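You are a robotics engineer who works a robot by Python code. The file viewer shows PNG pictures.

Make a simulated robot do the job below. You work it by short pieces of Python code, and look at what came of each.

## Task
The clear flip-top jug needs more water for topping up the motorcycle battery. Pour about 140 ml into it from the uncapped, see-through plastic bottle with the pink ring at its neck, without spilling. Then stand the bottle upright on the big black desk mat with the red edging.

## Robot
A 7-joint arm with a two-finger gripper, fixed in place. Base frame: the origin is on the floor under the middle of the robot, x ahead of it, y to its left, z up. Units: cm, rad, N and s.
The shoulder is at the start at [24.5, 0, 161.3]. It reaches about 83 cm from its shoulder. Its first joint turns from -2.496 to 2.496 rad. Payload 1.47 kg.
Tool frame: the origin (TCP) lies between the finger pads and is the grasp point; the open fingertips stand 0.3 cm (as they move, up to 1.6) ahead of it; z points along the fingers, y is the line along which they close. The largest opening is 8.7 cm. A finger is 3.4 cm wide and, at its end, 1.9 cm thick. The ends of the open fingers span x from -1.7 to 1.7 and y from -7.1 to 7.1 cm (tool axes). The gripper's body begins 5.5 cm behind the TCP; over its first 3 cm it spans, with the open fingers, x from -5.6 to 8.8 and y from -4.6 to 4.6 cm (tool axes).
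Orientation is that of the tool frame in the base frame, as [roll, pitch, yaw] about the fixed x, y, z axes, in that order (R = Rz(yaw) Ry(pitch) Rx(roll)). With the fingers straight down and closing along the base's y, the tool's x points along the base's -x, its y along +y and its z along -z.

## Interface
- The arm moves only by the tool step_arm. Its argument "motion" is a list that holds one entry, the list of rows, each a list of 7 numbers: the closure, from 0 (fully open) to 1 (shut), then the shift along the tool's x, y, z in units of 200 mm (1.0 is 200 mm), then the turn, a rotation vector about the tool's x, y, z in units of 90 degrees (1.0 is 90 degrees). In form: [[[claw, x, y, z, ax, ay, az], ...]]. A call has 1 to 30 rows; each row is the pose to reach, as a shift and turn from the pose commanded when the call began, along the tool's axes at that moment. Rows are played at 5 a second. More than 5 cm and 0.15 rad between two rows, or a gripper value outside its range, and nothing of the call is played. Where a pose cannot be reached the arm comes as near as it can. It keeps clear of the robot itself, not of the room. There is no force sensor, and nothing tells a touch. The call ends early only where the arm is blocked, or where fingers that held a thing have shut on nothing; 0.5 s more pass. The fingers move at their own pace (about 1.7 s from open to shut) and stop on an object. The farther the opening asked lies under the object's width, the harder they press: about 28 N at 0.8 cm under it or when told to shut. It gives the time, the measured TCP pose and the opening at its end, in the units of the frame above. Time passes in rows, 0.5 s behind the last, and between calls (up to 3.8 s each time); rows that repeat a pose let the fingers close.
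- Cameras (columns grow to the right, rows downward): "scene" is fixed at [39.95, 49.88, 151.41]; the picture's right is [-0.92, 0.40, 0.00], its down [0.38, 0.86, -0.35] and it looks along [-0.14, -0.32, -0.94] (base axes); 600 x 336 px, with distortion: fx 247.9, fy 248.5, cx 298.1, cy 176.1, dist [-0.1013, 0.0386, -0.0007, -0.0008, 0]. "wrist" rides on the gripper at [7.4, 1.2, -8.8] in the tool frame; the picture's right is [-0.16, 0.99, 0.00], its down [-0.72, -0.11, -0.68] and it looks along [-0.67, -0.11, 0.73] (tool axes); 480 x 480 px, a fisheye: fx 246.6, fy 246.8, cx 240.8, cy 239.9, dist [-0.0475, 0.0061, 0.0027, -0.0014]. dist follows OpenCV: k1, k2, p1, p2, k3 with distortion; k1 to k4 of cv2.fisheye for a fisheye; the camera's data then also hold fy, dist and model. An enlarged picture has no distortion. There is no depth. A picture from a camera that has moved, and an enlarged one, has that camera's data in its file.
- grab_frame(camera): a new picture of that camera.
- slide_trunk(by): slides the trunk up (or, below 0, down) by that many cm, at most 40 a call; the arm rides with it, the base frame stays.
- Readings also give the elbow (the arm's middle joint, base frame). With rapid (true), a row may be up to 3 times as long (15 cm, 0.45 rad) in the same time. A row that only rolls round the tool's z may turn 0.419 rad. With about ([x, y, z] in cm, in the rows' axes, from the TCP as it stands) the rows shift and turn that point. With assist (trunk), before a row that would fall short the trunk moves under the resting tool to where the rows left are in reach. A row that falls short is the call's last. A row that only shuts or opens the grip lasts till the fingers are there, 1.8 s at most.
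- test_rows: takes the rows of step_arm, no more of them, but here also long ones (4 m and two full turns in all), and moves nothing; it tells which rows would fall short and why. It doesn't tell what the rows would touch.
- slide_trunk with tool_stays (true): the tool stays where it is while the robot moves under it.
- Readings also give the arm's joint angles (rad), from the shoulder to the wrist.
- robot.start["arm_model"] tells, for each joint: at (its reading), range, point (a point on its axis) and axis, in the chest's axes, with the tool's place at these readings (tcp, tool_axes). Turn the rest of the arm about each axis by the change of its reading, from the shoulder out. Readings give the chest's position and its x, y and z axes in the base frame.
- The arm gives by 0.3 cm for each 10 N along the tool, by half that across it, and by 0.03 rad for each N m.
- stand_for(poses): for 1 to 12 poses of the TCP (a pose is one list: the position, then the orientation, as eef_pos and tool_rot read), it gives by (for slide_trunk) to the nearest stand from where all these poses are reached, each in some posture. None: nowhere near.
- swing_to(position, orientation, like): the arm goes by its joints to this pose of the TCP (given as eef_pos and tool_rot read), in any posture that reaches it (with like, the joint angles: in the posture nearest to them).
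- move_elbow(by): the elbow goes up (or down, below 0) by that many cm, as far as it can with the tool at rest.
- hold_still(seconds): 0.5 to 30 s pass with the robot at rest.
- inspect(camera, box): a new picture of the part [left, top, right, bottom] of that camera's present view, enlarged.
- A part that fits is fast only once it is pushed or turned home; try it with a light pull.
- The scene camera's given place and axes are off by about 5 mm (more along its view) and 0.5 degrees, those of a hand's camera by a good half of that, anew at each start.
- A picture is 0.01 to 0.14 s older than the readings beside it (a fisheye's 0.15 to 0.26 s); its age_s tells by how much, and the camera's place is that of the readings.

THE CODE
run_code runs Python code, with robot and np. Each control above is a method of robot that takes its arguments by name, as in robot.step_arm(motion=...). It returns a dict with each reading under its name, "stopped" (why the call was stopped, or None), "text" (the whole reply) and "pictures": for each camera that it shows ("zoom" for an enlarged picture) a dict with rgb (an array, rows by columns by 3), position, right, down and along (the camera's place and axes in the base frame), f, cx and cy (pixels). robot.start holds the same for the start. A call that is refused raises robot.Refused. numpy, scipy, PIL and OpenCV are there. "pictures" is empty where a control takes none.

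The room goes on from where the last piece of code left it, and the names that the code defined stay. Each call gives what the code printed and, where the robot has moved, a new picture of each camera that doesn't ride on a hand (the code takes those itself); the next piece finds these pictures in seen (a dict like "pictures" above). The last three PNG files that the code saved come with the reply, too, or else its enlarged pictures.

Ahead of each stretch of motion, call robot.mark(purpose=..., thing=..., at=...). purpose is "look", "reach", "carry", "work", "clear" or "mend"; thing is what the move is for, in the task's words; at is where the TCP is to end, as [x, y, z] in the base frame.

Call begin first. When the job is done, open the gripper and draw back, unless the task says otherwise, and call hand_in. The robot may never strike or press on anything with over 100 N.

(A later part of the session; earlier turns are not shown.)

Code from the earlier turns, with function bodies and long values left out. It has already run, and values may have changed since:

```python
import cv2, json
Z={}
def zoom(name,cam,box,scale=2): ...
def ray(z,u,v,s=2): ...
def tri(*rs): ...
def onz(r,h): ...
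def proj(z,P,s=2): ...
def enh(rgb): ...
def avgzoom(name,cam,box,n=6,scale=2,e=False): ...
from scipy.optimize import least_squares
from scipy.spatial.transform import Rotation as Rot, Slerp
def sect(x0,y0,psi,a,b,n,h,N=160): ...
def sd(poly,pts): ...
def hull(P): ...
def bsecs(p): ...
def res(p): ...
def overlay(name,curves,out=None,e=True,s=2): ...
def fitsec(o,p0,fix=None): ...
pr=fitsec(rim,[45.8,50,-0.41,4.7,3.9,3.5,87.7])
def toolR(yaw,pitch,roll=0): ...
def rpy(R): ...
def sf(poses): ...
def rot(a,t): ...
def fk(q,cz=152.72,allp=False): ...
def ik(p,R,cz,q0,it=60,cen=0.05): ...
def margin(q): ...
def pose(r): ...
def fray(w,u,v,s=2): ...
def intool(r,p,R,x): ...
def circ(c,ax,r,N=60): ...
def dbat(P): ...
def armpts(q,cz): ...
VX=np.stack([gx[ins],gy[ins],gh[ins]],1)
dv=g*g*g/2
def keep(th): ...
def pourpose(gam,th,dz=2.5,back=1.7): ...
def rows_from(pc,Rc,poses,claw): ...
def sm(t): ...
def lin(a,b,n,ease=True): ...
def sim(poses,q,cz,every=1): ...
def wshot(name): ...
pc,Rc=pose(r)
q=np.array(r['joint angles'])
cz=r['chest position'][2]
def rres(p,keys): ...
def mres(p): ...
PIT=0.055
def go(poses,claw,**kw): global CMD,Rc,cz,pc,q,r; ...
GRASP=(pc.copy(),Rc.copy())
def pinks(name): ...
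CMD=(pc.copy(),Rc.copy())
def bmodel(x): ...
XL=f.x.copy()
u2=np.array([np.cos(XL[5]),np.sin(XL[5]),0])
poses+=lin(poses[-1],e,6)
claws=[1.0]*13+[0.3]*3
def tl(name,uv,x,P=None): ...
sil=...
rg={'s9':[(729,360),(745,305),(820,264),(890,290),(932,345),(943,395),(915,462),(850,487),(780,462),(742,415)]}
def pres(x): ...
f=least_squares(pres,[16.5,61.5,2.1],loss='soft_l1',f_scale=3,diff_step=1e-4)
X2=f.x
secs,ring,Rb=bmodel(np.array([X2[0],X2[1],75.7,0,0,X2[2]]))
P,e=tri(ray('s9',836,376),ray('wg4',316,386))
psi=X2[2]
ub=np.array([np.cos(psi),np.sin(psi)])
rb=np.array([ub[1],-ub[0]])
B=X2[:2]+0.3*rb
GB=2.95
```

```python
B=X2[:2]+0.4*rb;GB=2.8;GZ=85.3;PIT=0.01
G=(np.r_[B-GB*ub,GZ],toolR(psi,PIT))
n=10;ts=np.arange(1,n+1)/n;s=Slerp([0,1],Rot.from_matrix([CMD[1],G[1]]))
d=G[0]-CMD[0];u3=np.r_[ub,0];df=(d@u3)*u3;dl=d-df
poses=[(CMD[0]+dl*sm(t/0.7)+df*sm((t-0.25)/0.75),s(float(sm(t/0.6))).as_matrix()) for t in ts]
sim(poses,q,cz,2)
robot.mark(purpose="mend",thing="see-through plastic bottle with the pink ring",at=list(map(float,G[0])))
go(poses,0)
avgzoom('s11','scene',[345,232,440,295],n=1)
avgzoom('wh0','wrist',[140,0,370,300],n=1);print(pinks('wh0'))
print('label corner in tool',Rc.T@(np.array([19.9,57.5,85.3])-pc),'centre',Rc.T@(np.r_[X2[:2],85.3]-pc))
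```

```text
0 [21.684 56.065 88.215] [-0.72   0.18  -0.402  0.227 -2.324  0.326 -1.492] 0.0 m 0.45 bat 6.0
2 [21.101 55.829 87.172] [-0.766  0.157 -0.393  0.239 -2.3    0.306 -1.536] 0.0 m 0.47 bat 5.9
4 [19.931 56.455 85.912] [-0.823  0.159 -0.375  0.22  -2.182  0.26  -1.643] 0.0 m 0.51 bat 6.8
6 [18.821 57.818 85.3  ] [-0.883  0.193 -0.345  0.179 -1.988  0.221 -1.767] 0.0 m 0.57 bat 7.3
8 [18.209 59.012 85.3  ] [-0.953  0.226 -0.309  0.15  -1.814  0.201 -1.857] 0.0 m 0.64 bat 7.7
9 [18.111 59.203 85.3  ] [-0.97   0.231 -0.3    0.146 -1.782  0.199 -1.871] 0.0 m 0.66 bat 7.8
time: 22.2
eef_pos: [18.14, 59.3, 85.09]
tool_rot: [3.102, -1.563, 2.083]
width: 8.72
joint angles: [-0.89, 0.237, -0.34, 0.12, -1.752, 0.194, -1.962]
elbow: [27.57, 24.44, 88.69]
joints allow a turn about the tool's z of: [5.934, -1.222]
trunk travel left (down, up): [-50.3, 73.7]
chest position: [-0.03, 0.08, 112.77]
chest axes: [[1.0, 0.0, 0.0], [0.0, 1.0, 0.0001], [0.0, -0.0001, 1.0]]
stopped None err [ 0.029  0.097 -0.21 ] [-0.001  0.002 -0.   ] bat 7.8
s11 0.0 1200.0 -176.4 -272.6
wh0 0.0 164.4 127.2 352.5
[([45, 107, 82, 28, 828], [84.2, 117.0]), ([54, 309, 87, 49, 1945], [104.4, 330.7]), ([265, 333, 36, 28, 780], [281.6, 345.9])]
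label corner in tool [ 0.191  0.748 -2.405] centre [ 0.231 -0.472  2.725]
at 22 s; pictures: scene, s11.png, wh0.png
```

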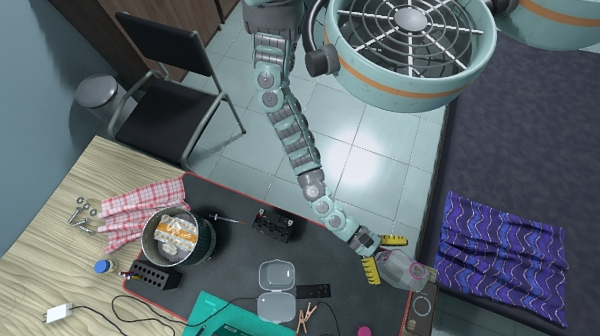

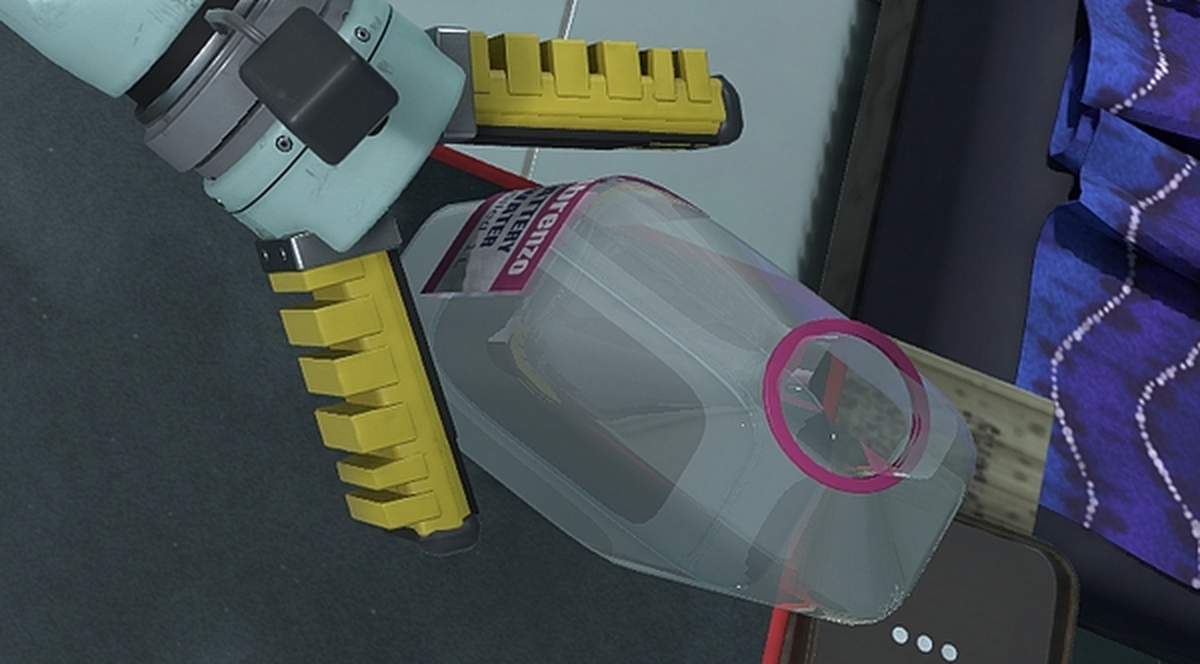

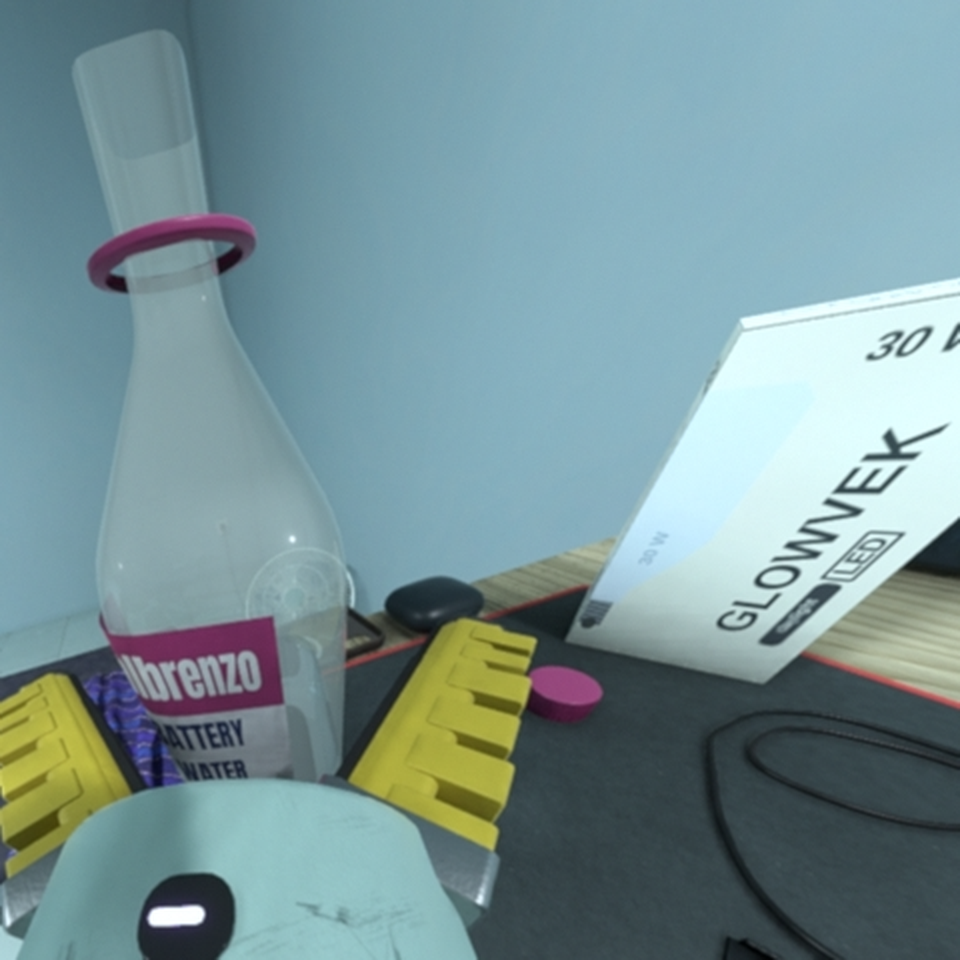

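```python
BOXL=[150,100,330,300];BOXR=[150,0,270,60]
avgzoom('l0','wrist',BOXL,n=1);avgzoom('r0','wrist',BOXR,n=1)
go([CMD],0.56)
avgzoom('r1','wrist',BOXR,n=1);avgzoom('l1','wrist',BOXL,n=1)
avgzoom('s12','scene',[345,232,440,295],n=1)
for k in ('l0','l1','r0','r1','s11','s12'):print(k,pinks(k))
```

```text
l0 0.0 501.9 242.1 347.4
r0 0.0 548.0 371.6 986.3
time: 23.3
eef_pos: [18.13, 59.29, 85.09]
tool_rot: [2.851, -1.563, 2.332]
width: 6.03
joint angles: [-0.89, 0.237, -0.34, 0.122, -1.756, 0.194, -1.962]
elbow: [27.61, 24.6, 88.81]
joints allow a turn about the tool's z of: [5.934, -1.222]
trunk travel left (down, up): [-50.3, 73.7]
chest position: [-0.04, 0.08, 112.77]
chest axes: [[1.0, 0.0, -0.0001], [0.0, 1.0, 0.0001], [0.0001, -0.0001, 1.0]]
stopped None err [ 0.019  0.087 -0.21 ] [-0.003  0.003 -0.002] bat 7.8
r1 0.0 548.0 371.6 986.3
l1 0.0 501.9 242.1 347.4
s12 0.0 1200.0 -176.4 -272.6
l0 [([6, 209, 281, 156, 21157], [170.9, 284.1])]
l1 [([13, 211, 283, 159, 21418], [179.4, 289.1])]
r0 [([96, 168, 276, 102, 9821], [220.1, 205.0]), ([310, 221, 33, 31, 370], [325.1, 238.2]), ([126, 267, 29, 17, 213], [142.6, 276.3])]
r1 [([108, 164, 279, 100, 10112], [234.4, 201.1]), ([323, 219, 35, 30, 376], [338.8, 235.6]), ([144, 267, 24, 13, 213], [155.7, 273.6])]
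s11 [([246, 92, 51, 54, 541], [268.1, 121.7]), ([381, 159, 80, 88, 1614], [412.9, 200.5])]
s12 [([245, 90, 56, 57, 549], [268.0, 121.7]), ([380, 160, 80, 88, 1620], [412.0, 201.5])]
at 23 s; pictures: scene, r1.png, l1.png, s12.png
```

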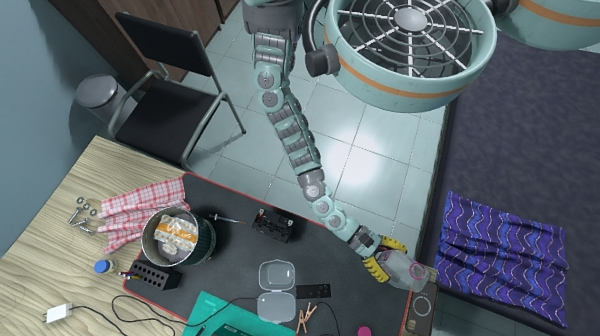

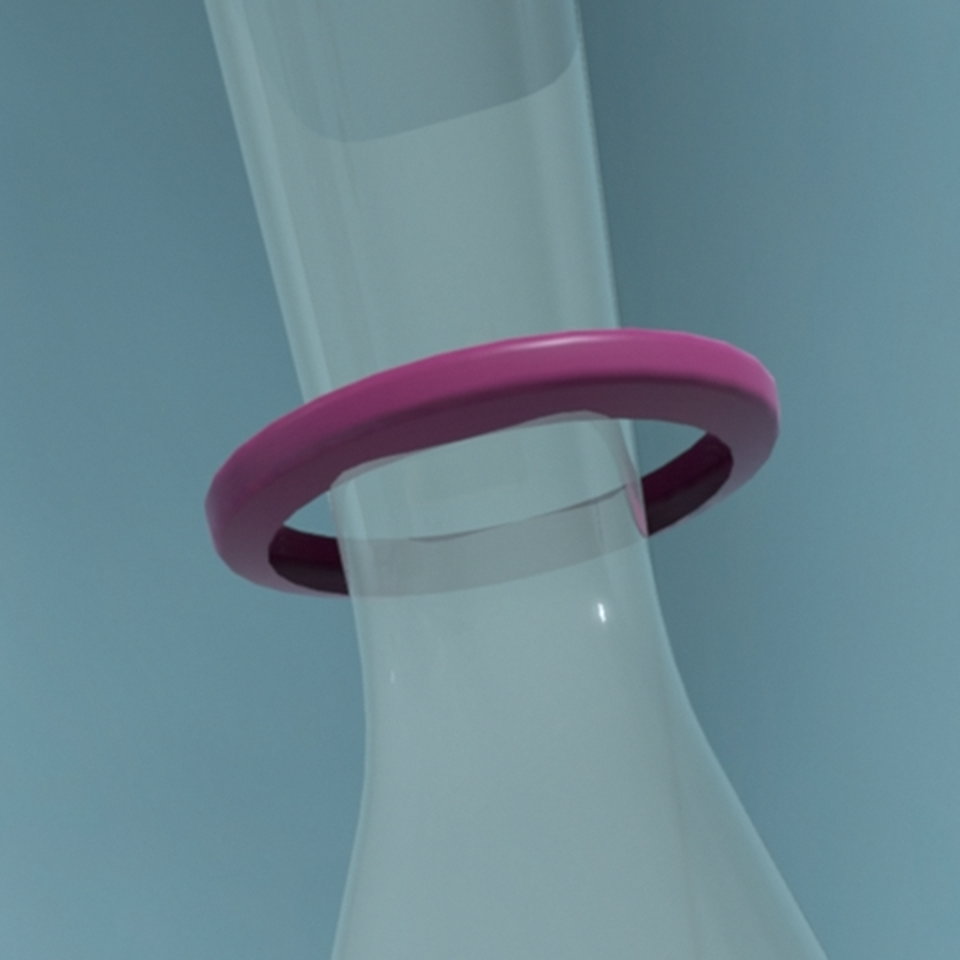

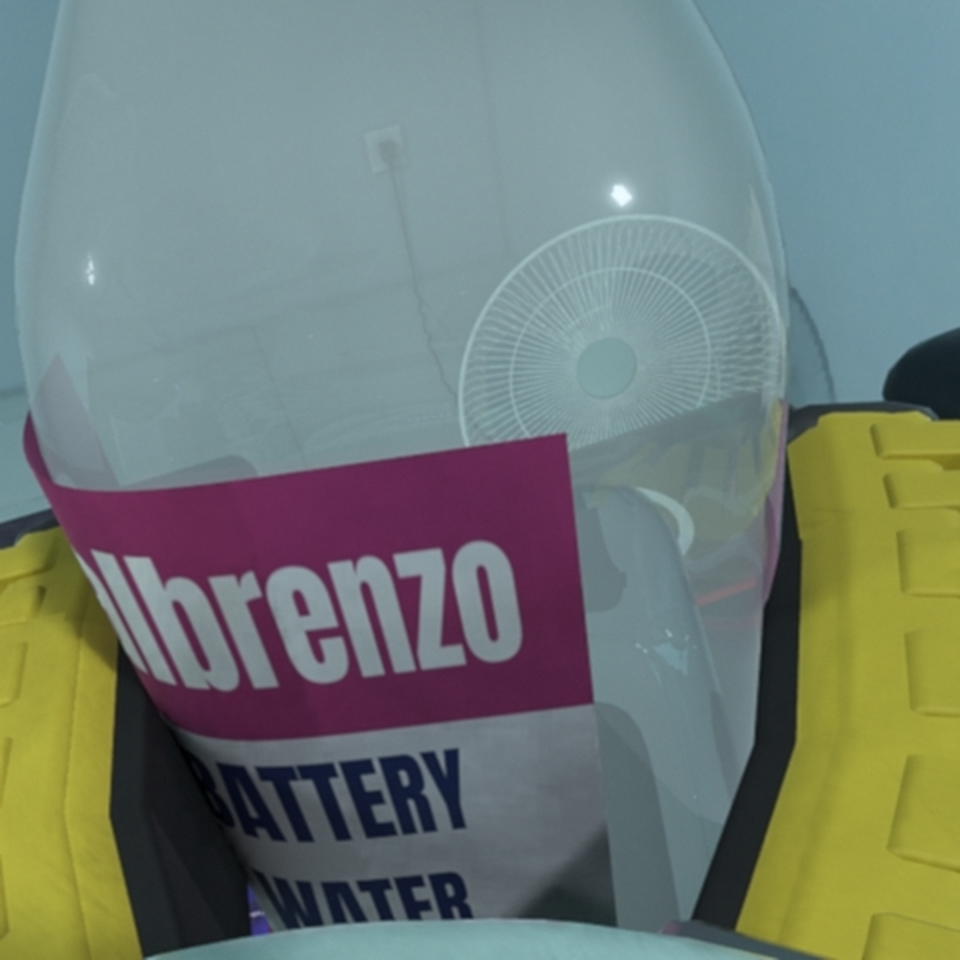

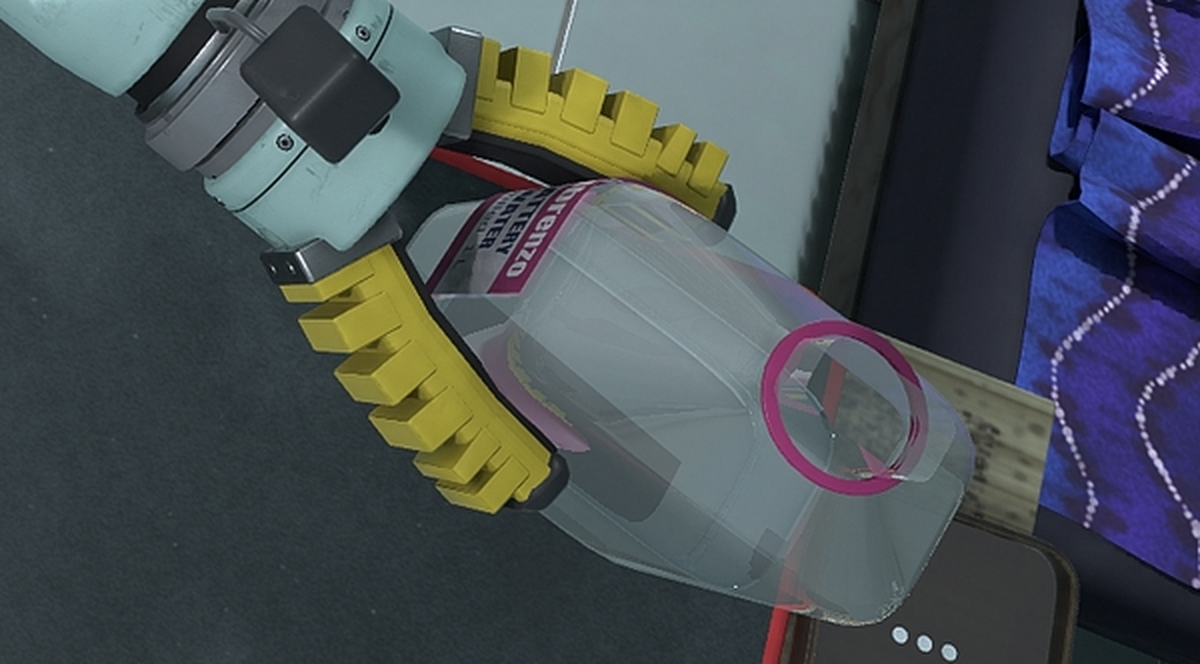

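```python
GRASP=(pc.copy(),Rc.copy())
robot.mark(purpose="carry",thing="see-through plastic bottle with the pink ring",at=[35.0,45.0,93.0])
go(lin(CMD,(G[0]+[0,0,1.5],G[1]),6),0.56)
avgzoom('r2','wrist',BOXR,n=1);avgzoom('l2','wrist',BOXL,n=1)
avgzoom('s13','scene',[345,232,440,295],n=1)
for k in ('l1','l2','r1','r2','s12','s13'):print(k,pinks(k))
```

```text
time: 24.8
eef_pos: [18.19, 59.29, 86.66]
tool_rot: [3.132, -1.556, 2.054]
width: 6.07
joint angles: [-0.787, 0.234, -0.403, 0.119, -1.904, 0.188, -1.887]
elbow: [27.31, 24.46, 89.75]
joints allow a turn about the tool's z of: [5.934, -1.396]
trunk travel left (down, up): [-50.3, 73.7]
chest position: [-0.04, 0.02, 112.76]
chest axes: [[1.0, 0.0, -0.0001], [0.0, 1.0, -0.0006], [0.0001, 0.0006, 1.0]]
stopped None err [ 0.079  0.087 -0.14 ] [ 0.    -0.005 -0.   ] bat 8.1
r2 0.0 548.0 371.6 986.3
l2 0.0 501.9 242.1 347.4
s13 0.0 1200.0 -176.4 -272.6
l1 [([13, 211, 283, 159, 21418], [179.4, 289.1])]
l2 [([12, 212, 285, 160, 21651], [180.0, 290.8])]
r1 [([108, 164, 279, 100, 10112], [234.4, 201.1]), ([323, 219, 35, 30, 376], [338.8, 235.6]), ([144, 267, 24, 13, 213], [155.7, 273.6])]
r2 [([103, 163, 282, 102, 10168], [229.4, 200.6]), ([319, 220, 32, 29, 357], [335.0, 235.8]), ([139, 267, 26, 13, 209], [152.5, 273.3])]
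s12 [([245, 90, 56, 57, 549], [268.0, 121.7]), ([380, 160, 80, 88, 1620], [412.0, 201.5])]
s13 [([253, 91, 54, 57, 556], [275.3, 123.3]), ([394, 162, 81, 90, 1703], [426.2, 204.3])]
at 25 s; pictures: scene, r2.png, l2.png, s13.png
```

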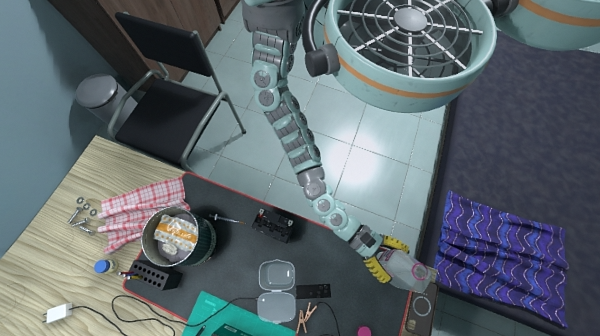

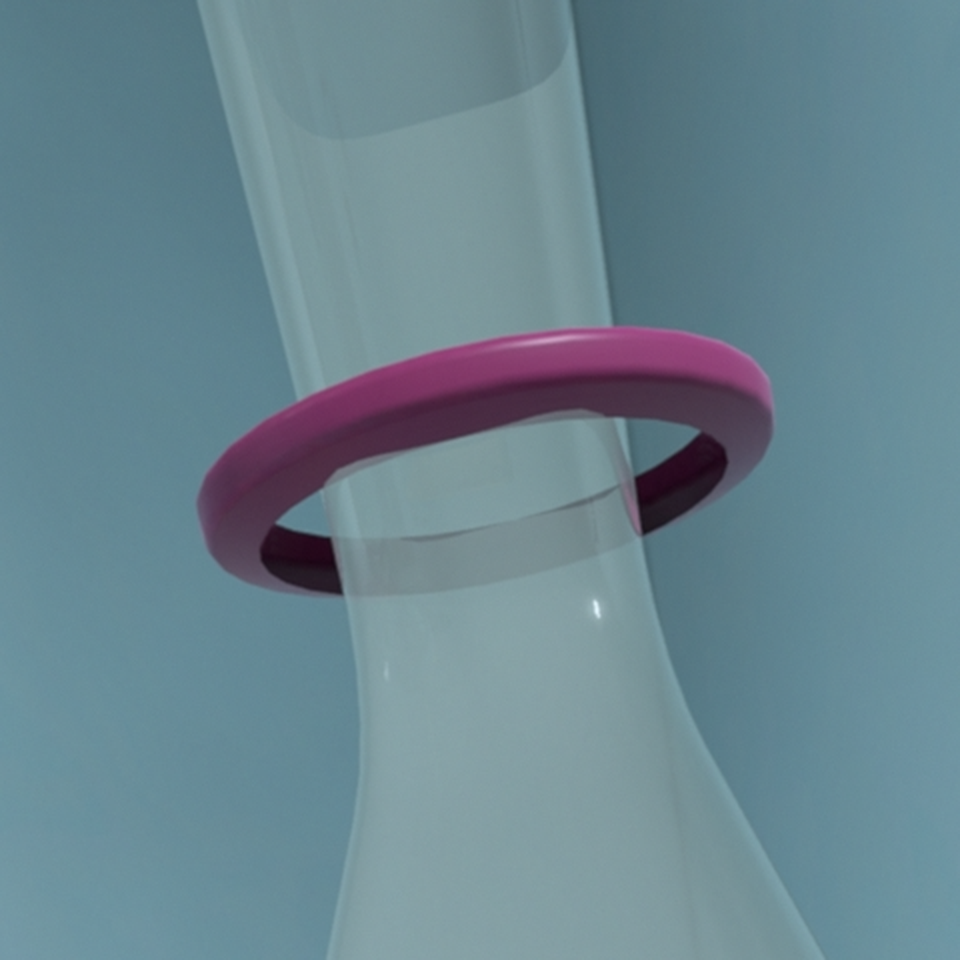

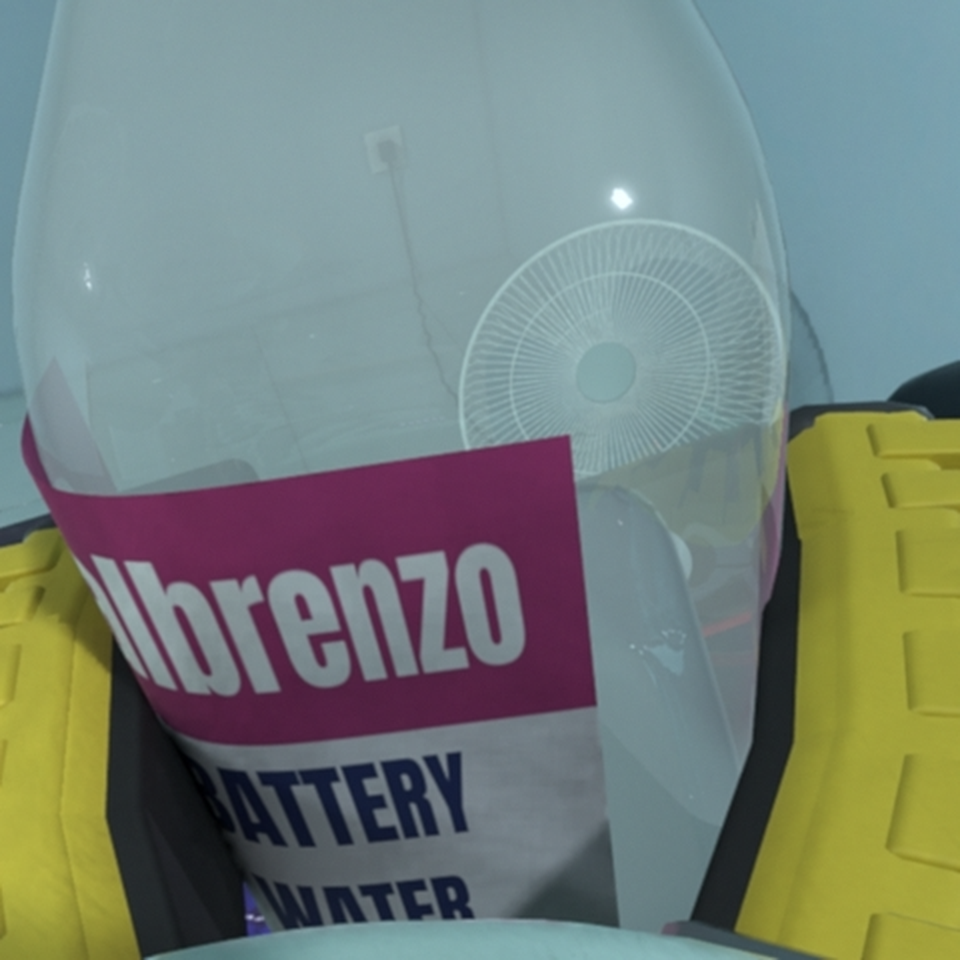

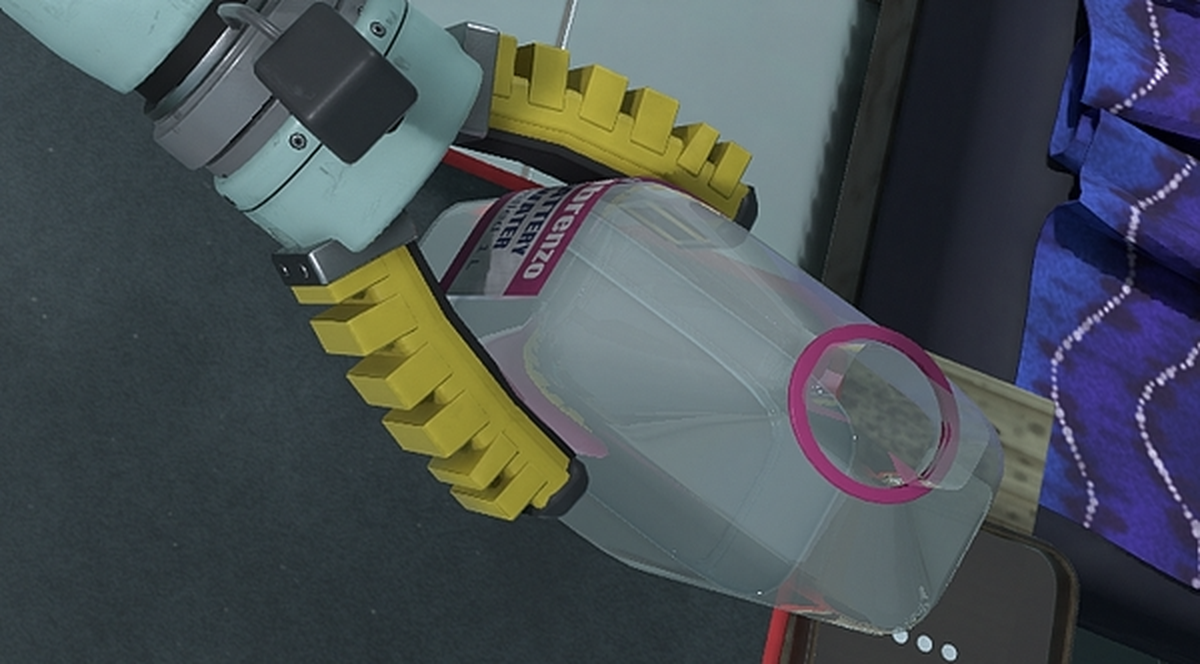

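```python
LIP=np.array([11.6,0.9,2.75]);JC=np.array([45.8,49.9]);RIM=88.1;GAM=np.radians(103)
P75=pourpose(GAM,np.radians(74),dz=5.0,back=1.2)
P1=(np.array([24.5,53.5,90.5]),toolR(np.radians(111),0.0,np.radians(32)))
PO=pourpose(GAM,np.radians(97),dz=2.6,back=1.0)
print(P75[0],PO[0])
seq=lin(CMD,P1,4,False)+lin(P1,P75,5,False)+lin(P75,PO,3,False)+lin(PO,P75,3,False)+lin(P75,P1,5,False)+lin(P1,G,4,False)
sim(seq,q,cz,2)
t=robot.test_rows(motion=[rows_from(*CMD,seq,0.56)])['text'];print(t)
if t.startswith('every'):
    robot.mark(purpose="carry",thing="see-through plastic bottle with the pink ring",at=list(map(float,P75[0])))
    poses=lin(CMD,P1,13);z0=CMD[0][2]
    for i,P in enumerate(poses): P[0][2]=z0+(P1[0][2]-z0)*sm((i+1)/10)
    go(poses,0.56)
    avgzoom('r3','wrist',BOXR,n=1);avgzoom('l3','wrist',BOXL,n=1)
    avgzoom('s14','scene',[240,200,420,310],n=1)
    wshot('w6')
    for k in ('l2','l3','r2','r3'):print(k,pinks(k))
```

```text
[34.143 44.386 90.768] [34.333 44.43  93.007]
0 [19.708 57.777 87.725] [-0.517  0.167 -0.532  0.124 -2.255  0.208 -1.682] 0.0 m 0.19 bat 7.9
2 [22.903 54.926 89.575] [-0.648  0.08  -0.536  0.285 -2.606  0.314 -1.126] 0.0 m 0.18 bat 7.8
4 [26.429 51.677 90.554] [-0.687  0.035 -0.554  0.376 -2.697  0.388 -0.789] 0.0 m 0.15 bat 7.7
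6 [30.286 48.032 90.661] [-0.696  0.005 -0.539  0.445 -2.674  0.447 -0.459] 0.0 m 0.18 bat 7.0
8 [34.143 44.386 90.768] [-0.661 -0.014 -0.513  0.497 -2.634  0.499 -0.105] 0.0 m 0.23 bat 6.9
10 [34.269 44.416 92.261] [-0.705 -0.001 -0.503  0.513 -2.644  0.503  0.235] 0.0 m 0.22 bat 8.4
12 [34.269 44.416 92.261] [-0.727  0.004 -0.454  0.514 -2.574  0.49   0.292] 0.0 m 0.29 bat 8.4
14 [34.143 44.386 90.768] [-0.733  0.003 -0.382  0.5   -2.447  0.461  0.043] 0.0 m 0.42 bat 6.9
16 [30.286 48.032 90.661] [-0.855  0.037 -0.343  0.458 -2.411  0.396 -0.24 ] 0.0 m 0.45 bat 7.0
18 [26.429 51.677 90.554] [-0.961  0.083 -0.309  0.409 -2.381  0.338 -0.517] 0.0 m 0.48 bat 7.6
20 [22.903 54.926 89.2  ] [-1.037  0.131 -0.268  0.338 -2.259  0.278 -0.877] 0.0 m 0.6 bat 7.5
22 [19.708 57.777 86.6  ] [-1.091  0.189 -0.232  0.239 -1.967  0.222 -1.421] 0.0 m 0.79 bat 7.4
23 [18.111 59.203 85.3  ] [-1.132  0.229 -0.209  0.177 -1.731  0.202 -1.773] 0.0 m 0.84 bat 7.8
every row is in reach
time: 27.9
eef_pos: [24.55, 53.49, 90.35]
tool_rot: [-1.575, -1.013, 0.362]
width: 6.03
joint angles: [-0.623, 0.044, -0.588, 0.325, -2.745, 0.353, -0.984]
elbow: [23.46, 19.82, 89.94]
joints allow a turn about the tool's z of: [4.014, -2.618]
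trunk travel left (down, up): [-50.3, 73.7]
chest position: [-0.04, 0.03, 112.81]
chest axes: [[1.0, 0.0, -0.0002], [0.0, 1.0, -0.0005], [0.0002, 0.0005, 1.0]]
stopped None err [ 0.05 -0.01 -0.15] [-0.008  0.002 -0.001] bat 8.1
r3 0.0 548.0 371.6 986.3
l3 0.0 501.9 242.1 347.4
s14 0.0 706.4 202.9 -68.2
l2 [([12, 212, 285, 160, 21651], [180.0, 290.8])]
l3 [([13, 209, 281, 157, 22142], [177.8, 283.7])]
r2 [([103, 163, 282, 102, 10168], [229.4, 200.6]), ([319, 220, 32, 29, 357], [335.0, 235.8]), ([139, 267, 26, 13, 209], [152.5, 273.3])]
r3 [([113, 182, 271, 123, 10135], [225.3, 223.9]), ([326, 236, 42, 36, 678], [347.4, 254.0])]
at 28 s; pictures: scene, l3.png, s14.png, w6.png
```

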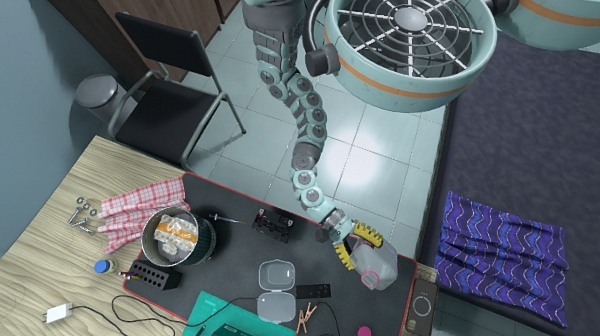

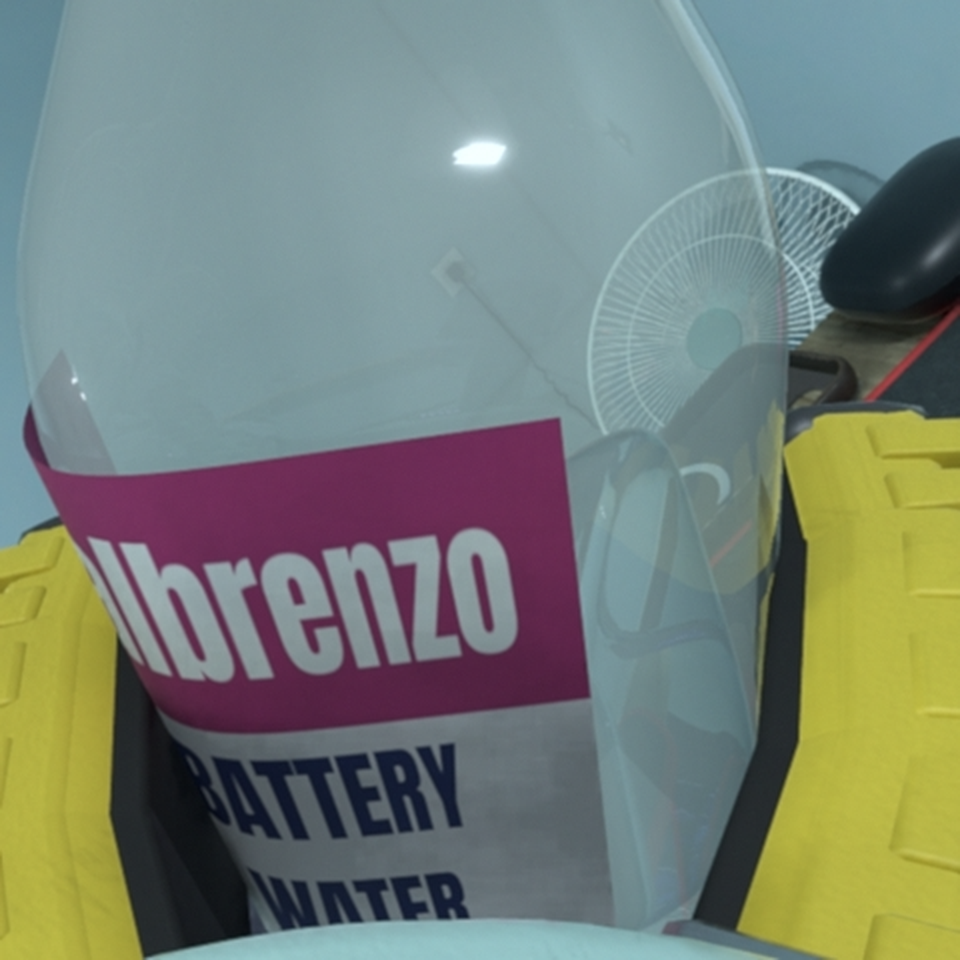

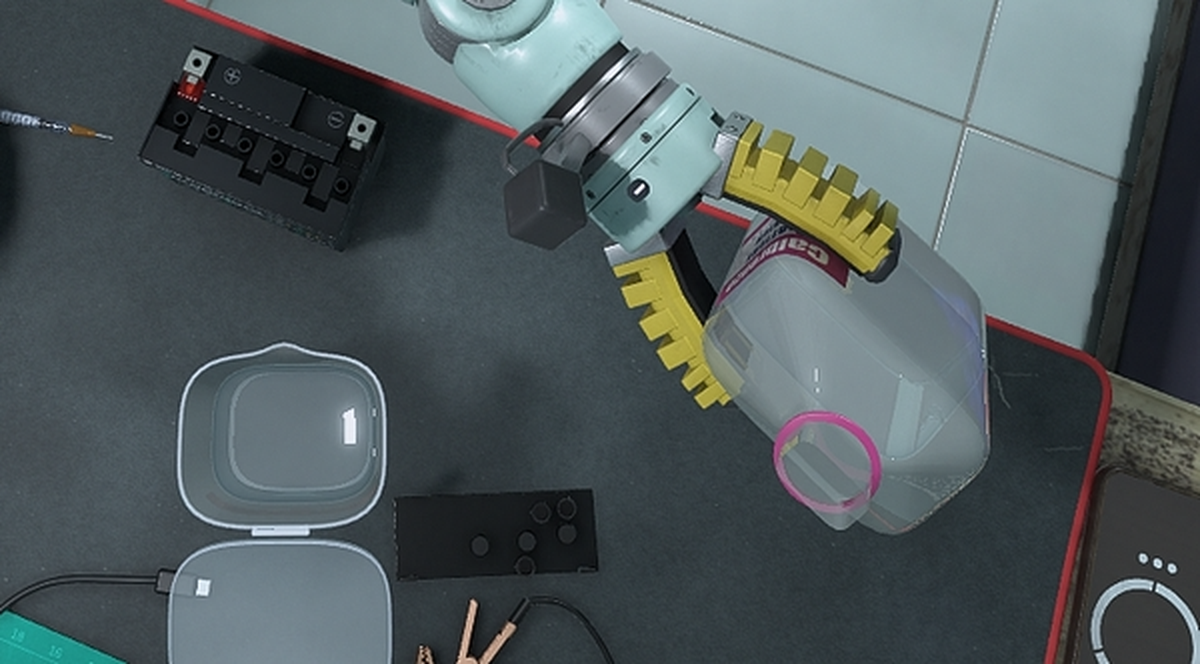

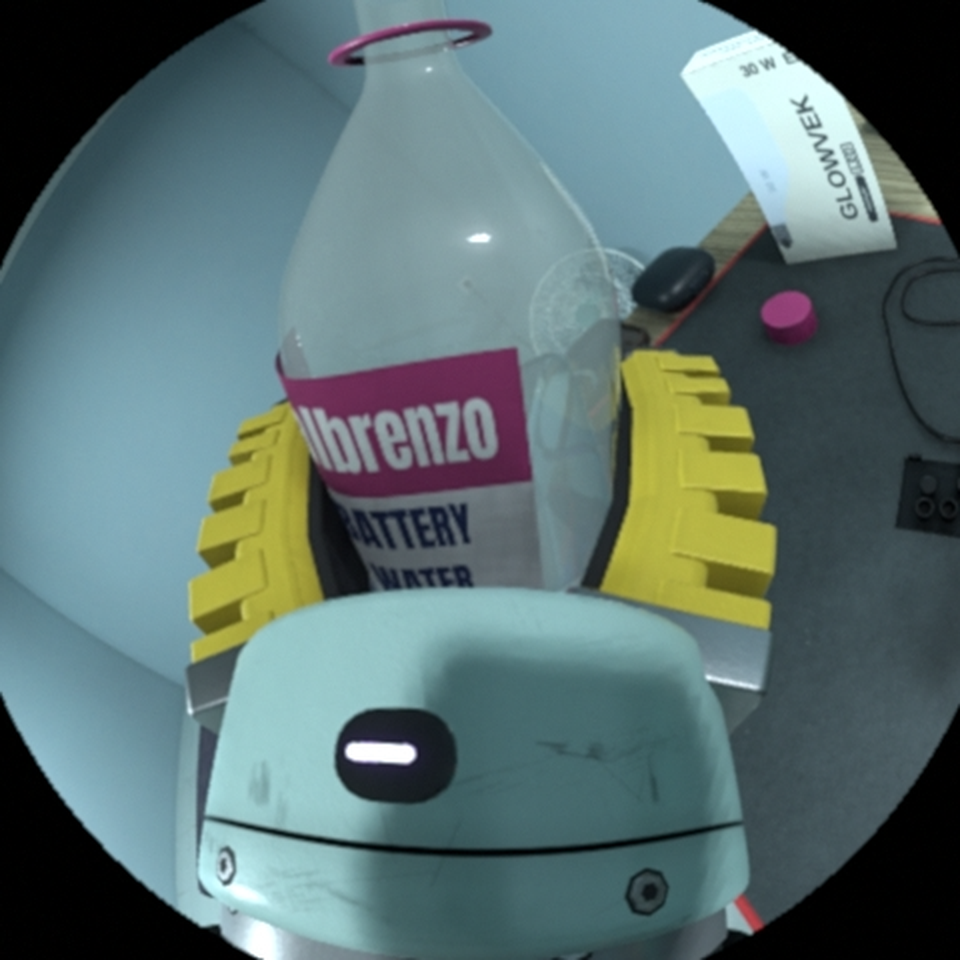

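```python
def toolcam(name):
    z=dict(Z[name]);z.update(CAMT);return z
zz=Z['l0'];pg,Rg=GRASP
CAMT={'position':Rg.T@(np.array(Z['l1']['position'])-pg),**{k:Rg.T@np.array(Z['l1'][k]) for k in('right','down','along')}};print(CAMT)
# bottle frame in the tool frame before closing (upright on the mat)
RB0=Rg.T@Rot.from_euler('z',X2[2]).as_matrix();TB0=Rg.T@(np.r_[X2[:2]+0.22*rb+0.1*ub,75.7]-pg);print(TB0)
def ringmask(name):
    a=cv2.GaussianBlur(Z[name]['rgb'],(0,0),1).astype(int);m=((a[...,0]-a[...,1]>2)&(a[...,2]-a[...,1]>2)).astype(np.uint8)
    n,l,st,c=cv2.connectedComponentsWithStats(m);i=1+st[1:,4].argmax();return (l==i).astype(np.uint8)
def ringpts(name):
    m=ringmask(name);c=max(cv2.findContours(m,cv2.RETR_EXTERNAL,cv2.CHAIN_APPROX_NONE)[0],key=len)
    h=cv2.convexHull(c)[:,0].astype(float);return h*2+0.5
g0=cv2.cvtColor(Z['l0']['rgb'],cv2.COLOR_RGB2GRAY)
mk=np.zeros_like(g0);cv2.fillPoly(mk,[np.array([[50,240],[283,205],[300,445],[150,445]])],255)
F0=cv2.goodFeaturesToTrack(g0,60,0.05,10,mask=mk)
def hit(uv):
    o,d=ray(toolcam('l0'),*(uv*2+0.5));o=RB0.T@(o-TB0);d=RB0.T@d
    for t in np.arange(4,20,0.01):
        P=o+t*d
        if abs(P[0]/5.27)**4.78+abs(P[1]/3.09)**4.78<1:return P
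F3=np.array([hit(f[0]) for f in F0])
def ringmodel(p): return np.vstack([sect(p[0],p[1],0,p[3],p[3],2,p[2]+d,80) for d in(-.1,.1)])
RP=least_squares(lambda p:np.r_[sd(hull(proj(toolcam('r0'),ringmodel(p)@RB0.T+TB0)),ringpts('r0')),50*p[0]],[0.01,0.01,19.3,1.8],loss='soft_l1',f_scale=2,diff_step=1e-3).x;print(RP)
def norm(g):
    g=g.astype(np.float32);m=cv2.GaussianBlur(g,(0,0),12);s=np.sqrt(cv2.GaussianBlur((g-m)**2,(0,0),12))+4
    return np.clip(128+60*(g-m)/s,0,255).astype(np.uint8)
PV=np.array([0,0,-0.5])
def inhand(l,rn):
    g1=norm(Z[l]['rgb'][...,1]);F1,st,er=cv2.calcOpticalFlowPyrLK(norm(Z['l0']['rgb'][...,1]),g1,F0,None,winSize=(21,21),maxLevel=3)
    ok=st[:,0]>0;rp=ringpts(rn)
    def T(x):
        D=Rot.from_rotvec(x[3:]).as_matrix();return D@RB0,D@(TB0-PV)+PV+x[:3]
    def res(x):
        R,t=T(x-1)
        return np.r_[(proj(toolcam(l),F3[ok]@R.T+t)-(F1[ok,0]*2+0.5)).ravel(),sd(hull(proj(toolcam(rn),ringmodel(RP)@R.T+t)),rp)]
    f=least_squares(res,np.ones(6),loss='soft_l1',f_scale=1,diff_step=1e-5);x=f.x-1
    print(l,'shift',x[:3],'rot deg',np.degrees(x[3:]),'res',round(np.median(np.abs(f.fun)),2));return T(x)
for k in '0123': RBT,TBT=inhand('l'+k,'r'+k)
print('lip',RBT@[0,-0.9,21]+TBT)
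```

```text
{'position': array([ 7.631,  1.105, -8.902]), 'right': array([-0.158,  0.987,  0.002]), 'down': array([-0.725, -0.115, -0.68 ]), 'along': array([-0.671, -0.109,  0.734])}
[-9.368 -0.265  2.901]
[ 0.024  0.091 19.449  1.777]
l0 shift [-0.005 -0.003  0.013] rot deg [-0.016  0.099  0.016] res 0.26
l1 shift [-0.046  0.122 -0.097] rot deg [0.09  0.264 0.424] res 0.57
l2 shift [-0.049  0.124 -0.13 ] rot deg [0.732 0.336 0.406] res 0.71
l3 shift [-0.024  0.113 -0.15 ] rot deg [-0.208 -1.584  0.303] res 0.67
lip [11.507  0.868  2.914]
at 28 s; pictures: none, as the robot has not moved
```

```python
LIP=np.array([11.5,0.9,3.1]);GAM=np.radians(105)
P75=pourpose(GAM,np.radians(74),dz=5.8,back=1.2)
PO=pourpose(GAM,np.radians(97),dz=2.6,back=1.0)
seq=lin(CMD,P75,8,False)+lin(P75,PO,4,False)+lin(PO,P75,4,False)+lin(P75,P1,6,False)+lin(P1,G,5,False)
sim(seq[:12],q,cz,2)
t=robot.test_rows(motion=[rows_from(*CMD,seq,0.56)])['text'];print(t)
if t.startswith('every'):
    robot.mark(purpose="carry",thing="see-through plastic bottle with the pink ring",at=list(map(float,P75[0])))
    go(lin(CMD,P75,15),0.56)
    avgzoom('r4','wrist',BOXR,n=1);avgzoom('l4','wrist',BOXL,n=1)
    wshot('w7')
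    avgzoom('s15','scene',[235,215,395,305],n=1)
    avgzoom('wp0','wrist',[180,0,420,140],n=1)
    RBT,TBT=inhand('l4','r4');print('lip',RBT@[0,-0.9,21]+TBT, pc+Rc@(RBT@[0,-0.9,21]+TBT))
```

```text
0 [25.753 52.271 90.637] [-0.649  0.035 -0.58   0.357 -2.737  0.382 -0.871] 0.01 m 0.1 bat 7.9
2 [28.26  49.814 90.911] [-0.691  0.021 -0.552  0.414 -2.701  0.428 -0.637] 0.0 m 0.15 bat 7.6
4 [30.766 47.356 91.185] [-0.701  0.01  -0.52   0.458 -2.65   0.466 -0.394] 0.0 m 0.21 bat 7.4
6 [33.273 44.899 91.458] [-0.677  0.001 -0.487  0.492 -2.593  0.502 -0.149] 0.0 m 0.27 bat 7.5
8 [34.574 43.683 91.945] [-0.663  0.001 -0.463  0.509 -2.555  0.518  0.097] 0.0 m 0.31 bat 8.0
10 [34.669 43.708 92.645] [-0.682  0.007 -0.449  0.515 -2.545  0.517  0.341] 0.0 m 0.32 bat 8.7
11 [34.717 43.721 92.995] [-0.691  0.011 -0.443  0.518 -2.54   0.517  0.462] 0.0 m 0.32 bat 9.1
every row is in reach
time: 31.6
eef_pos: [34.38, 43.63, 91.44]
tool_rot: [-1.571, -0.278, 0.259]
width: 6.07
joint angles: [-0.716, 0.009, -0.356, 0.508, -2.396, 0.48, 0.096]
elbow: [27.36, 14.9, 85.97]
joints allow a turn about the tool's z of: [3.142, -3.491]
trunk travel left (down, up): [-50.3, 73.7]
chest position: [-0.05, 0.04, 112.72]
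chest axes: [[1.0, 0.0, -0.0002], [0.0, 1.0, -0.0004], [0.0002, 0.0004, 1.0]]
stopped None err [-0.146 -0.04  -0.155] [-0.001  0.003  0.001] bat 7.6
r4 0.0 548.0 371.6 986.3
l4 0.0 501.9 242.1 347.4
s15 0.0 865.9 237.2 -136.1
wp0 0.0 186.7 79.5 400.2
l4 shift [-0.019  0.104 -0.157] rot deg [-1.239 -2.599  0.238] res 0.75
lip [11.449  0.91   3.097] [44.471 49.507 93.706]
at 32 s; pictures: scene, w7.png, s15.png, wp0.png
```

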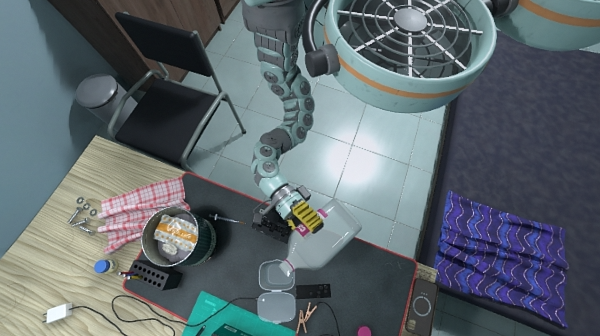

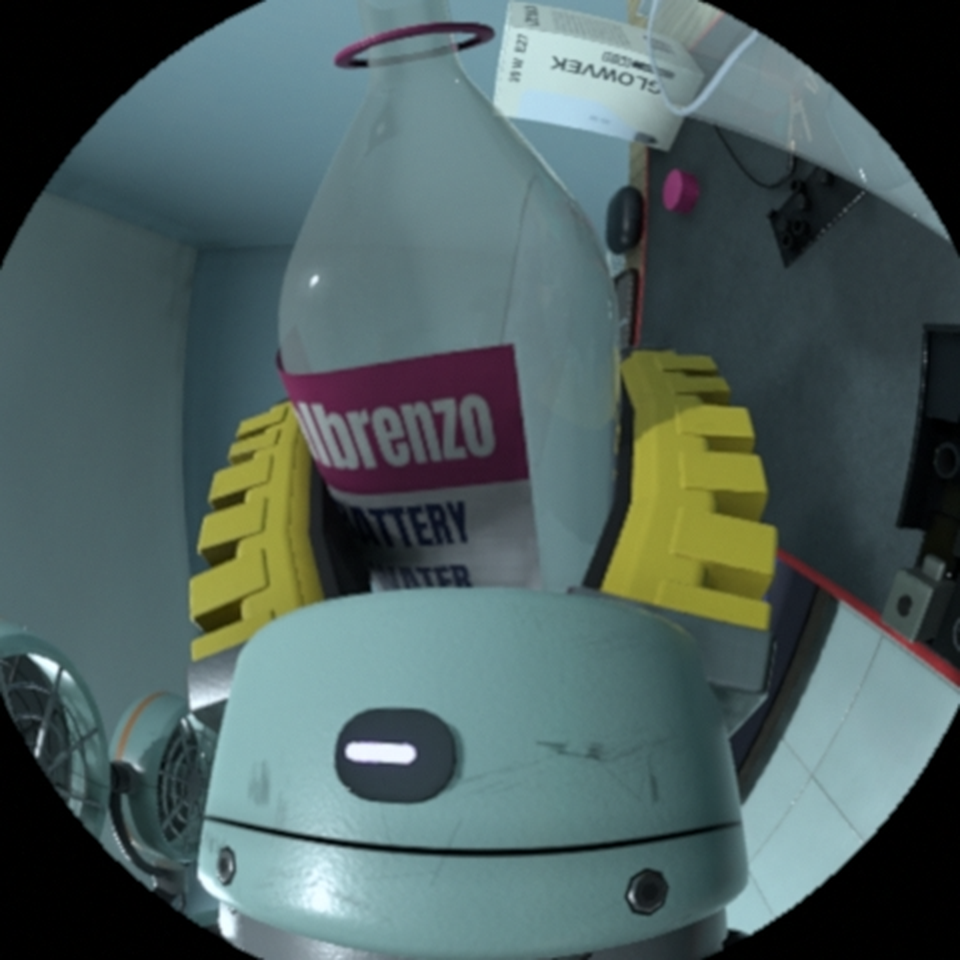

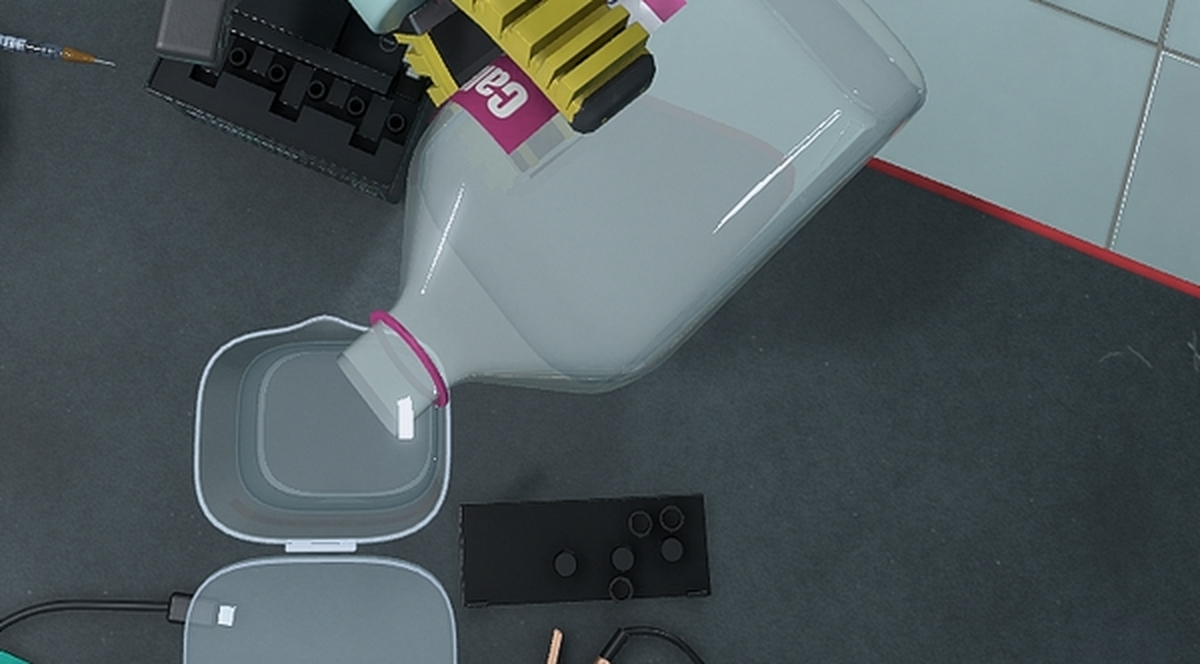

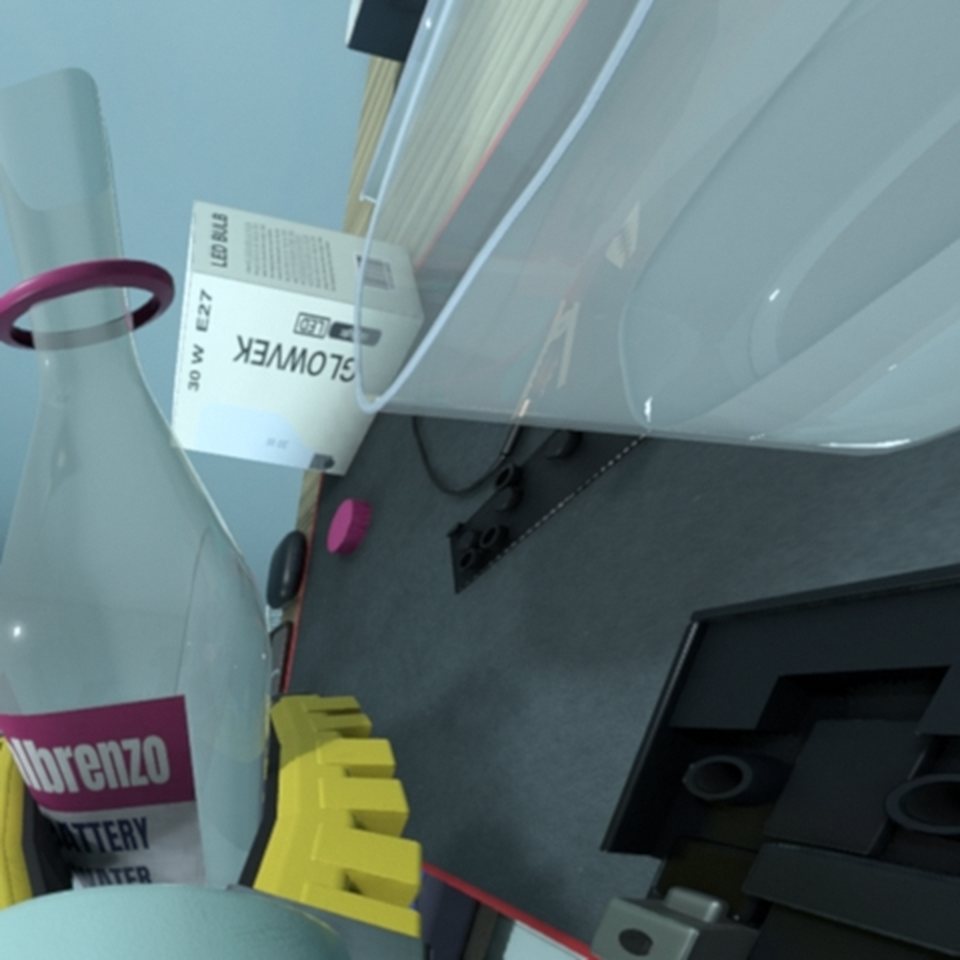

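```python
print('lip by scene',[onz(ray('s15',*p),93.6) for p in [(341,364),(366,400),(393,436)]])
def jsec(h,c=(45.498,49.715),dz=0):
    k=(h-81.035)/(87.865-81.035);a=3.817+k*(4.20-3.817);b=2.975+k*(3.27-2.975)
    return sect(c[0]+0.038*k,c[1]+0.043*k,-0.409,a,b,3.59,h+dz)
BOXW=[300,0,440,130]
avgzoom('wl0','wrist',BOXW,n=3)
cs=[sect(*JC,*pr[2:6],RIM),jsec(81.035,JC,0.25),jsec(84.2,JC,0.25)]
overlay('wl0',cs)
Rw=Rc@RBT;tw=pc+Rc@TBT
zs=np.sort(VX@Rw[2]+tw[2])
def waterline(V):
    h=zs[int(V/dv)];out=[]
    H=np.linspace(0.2,21,200);S=np.interp(H,[0,1,14,18.8,21],[0.93,1,1,0.295,0.295])
    for e in sect(0,0,0,5.27,3.03,4.78,0,200):
        L=np.stack([e[0]*S,e[1]*S,H],1)@Rw.T+tw;i=np.where(np.diff(np.sign(L[:,2]-h)))[0]
        out+=list(L[i])
    return np.array(out)
overlay('wp0',[waterline(V) for V in (350,400,450)])
overlay('s15',[waterline(V) for V in (350,400,450)])
print('tilt',np.degrees(np.arccos(Rw[2,2])))
```

```text
lip by scene [array([43.763, 48.132, 93.6  ]), array([43.446, 49.419, 93.6  ]), array([43.077, 50.714, 93.6  ])]
wl0 4.715530572016315 255.7 -68.5 548.1
tilt 74.4688647832719
at 32 s; pictures: wl0_o.png, wp0_o.png, s15_o.png
```

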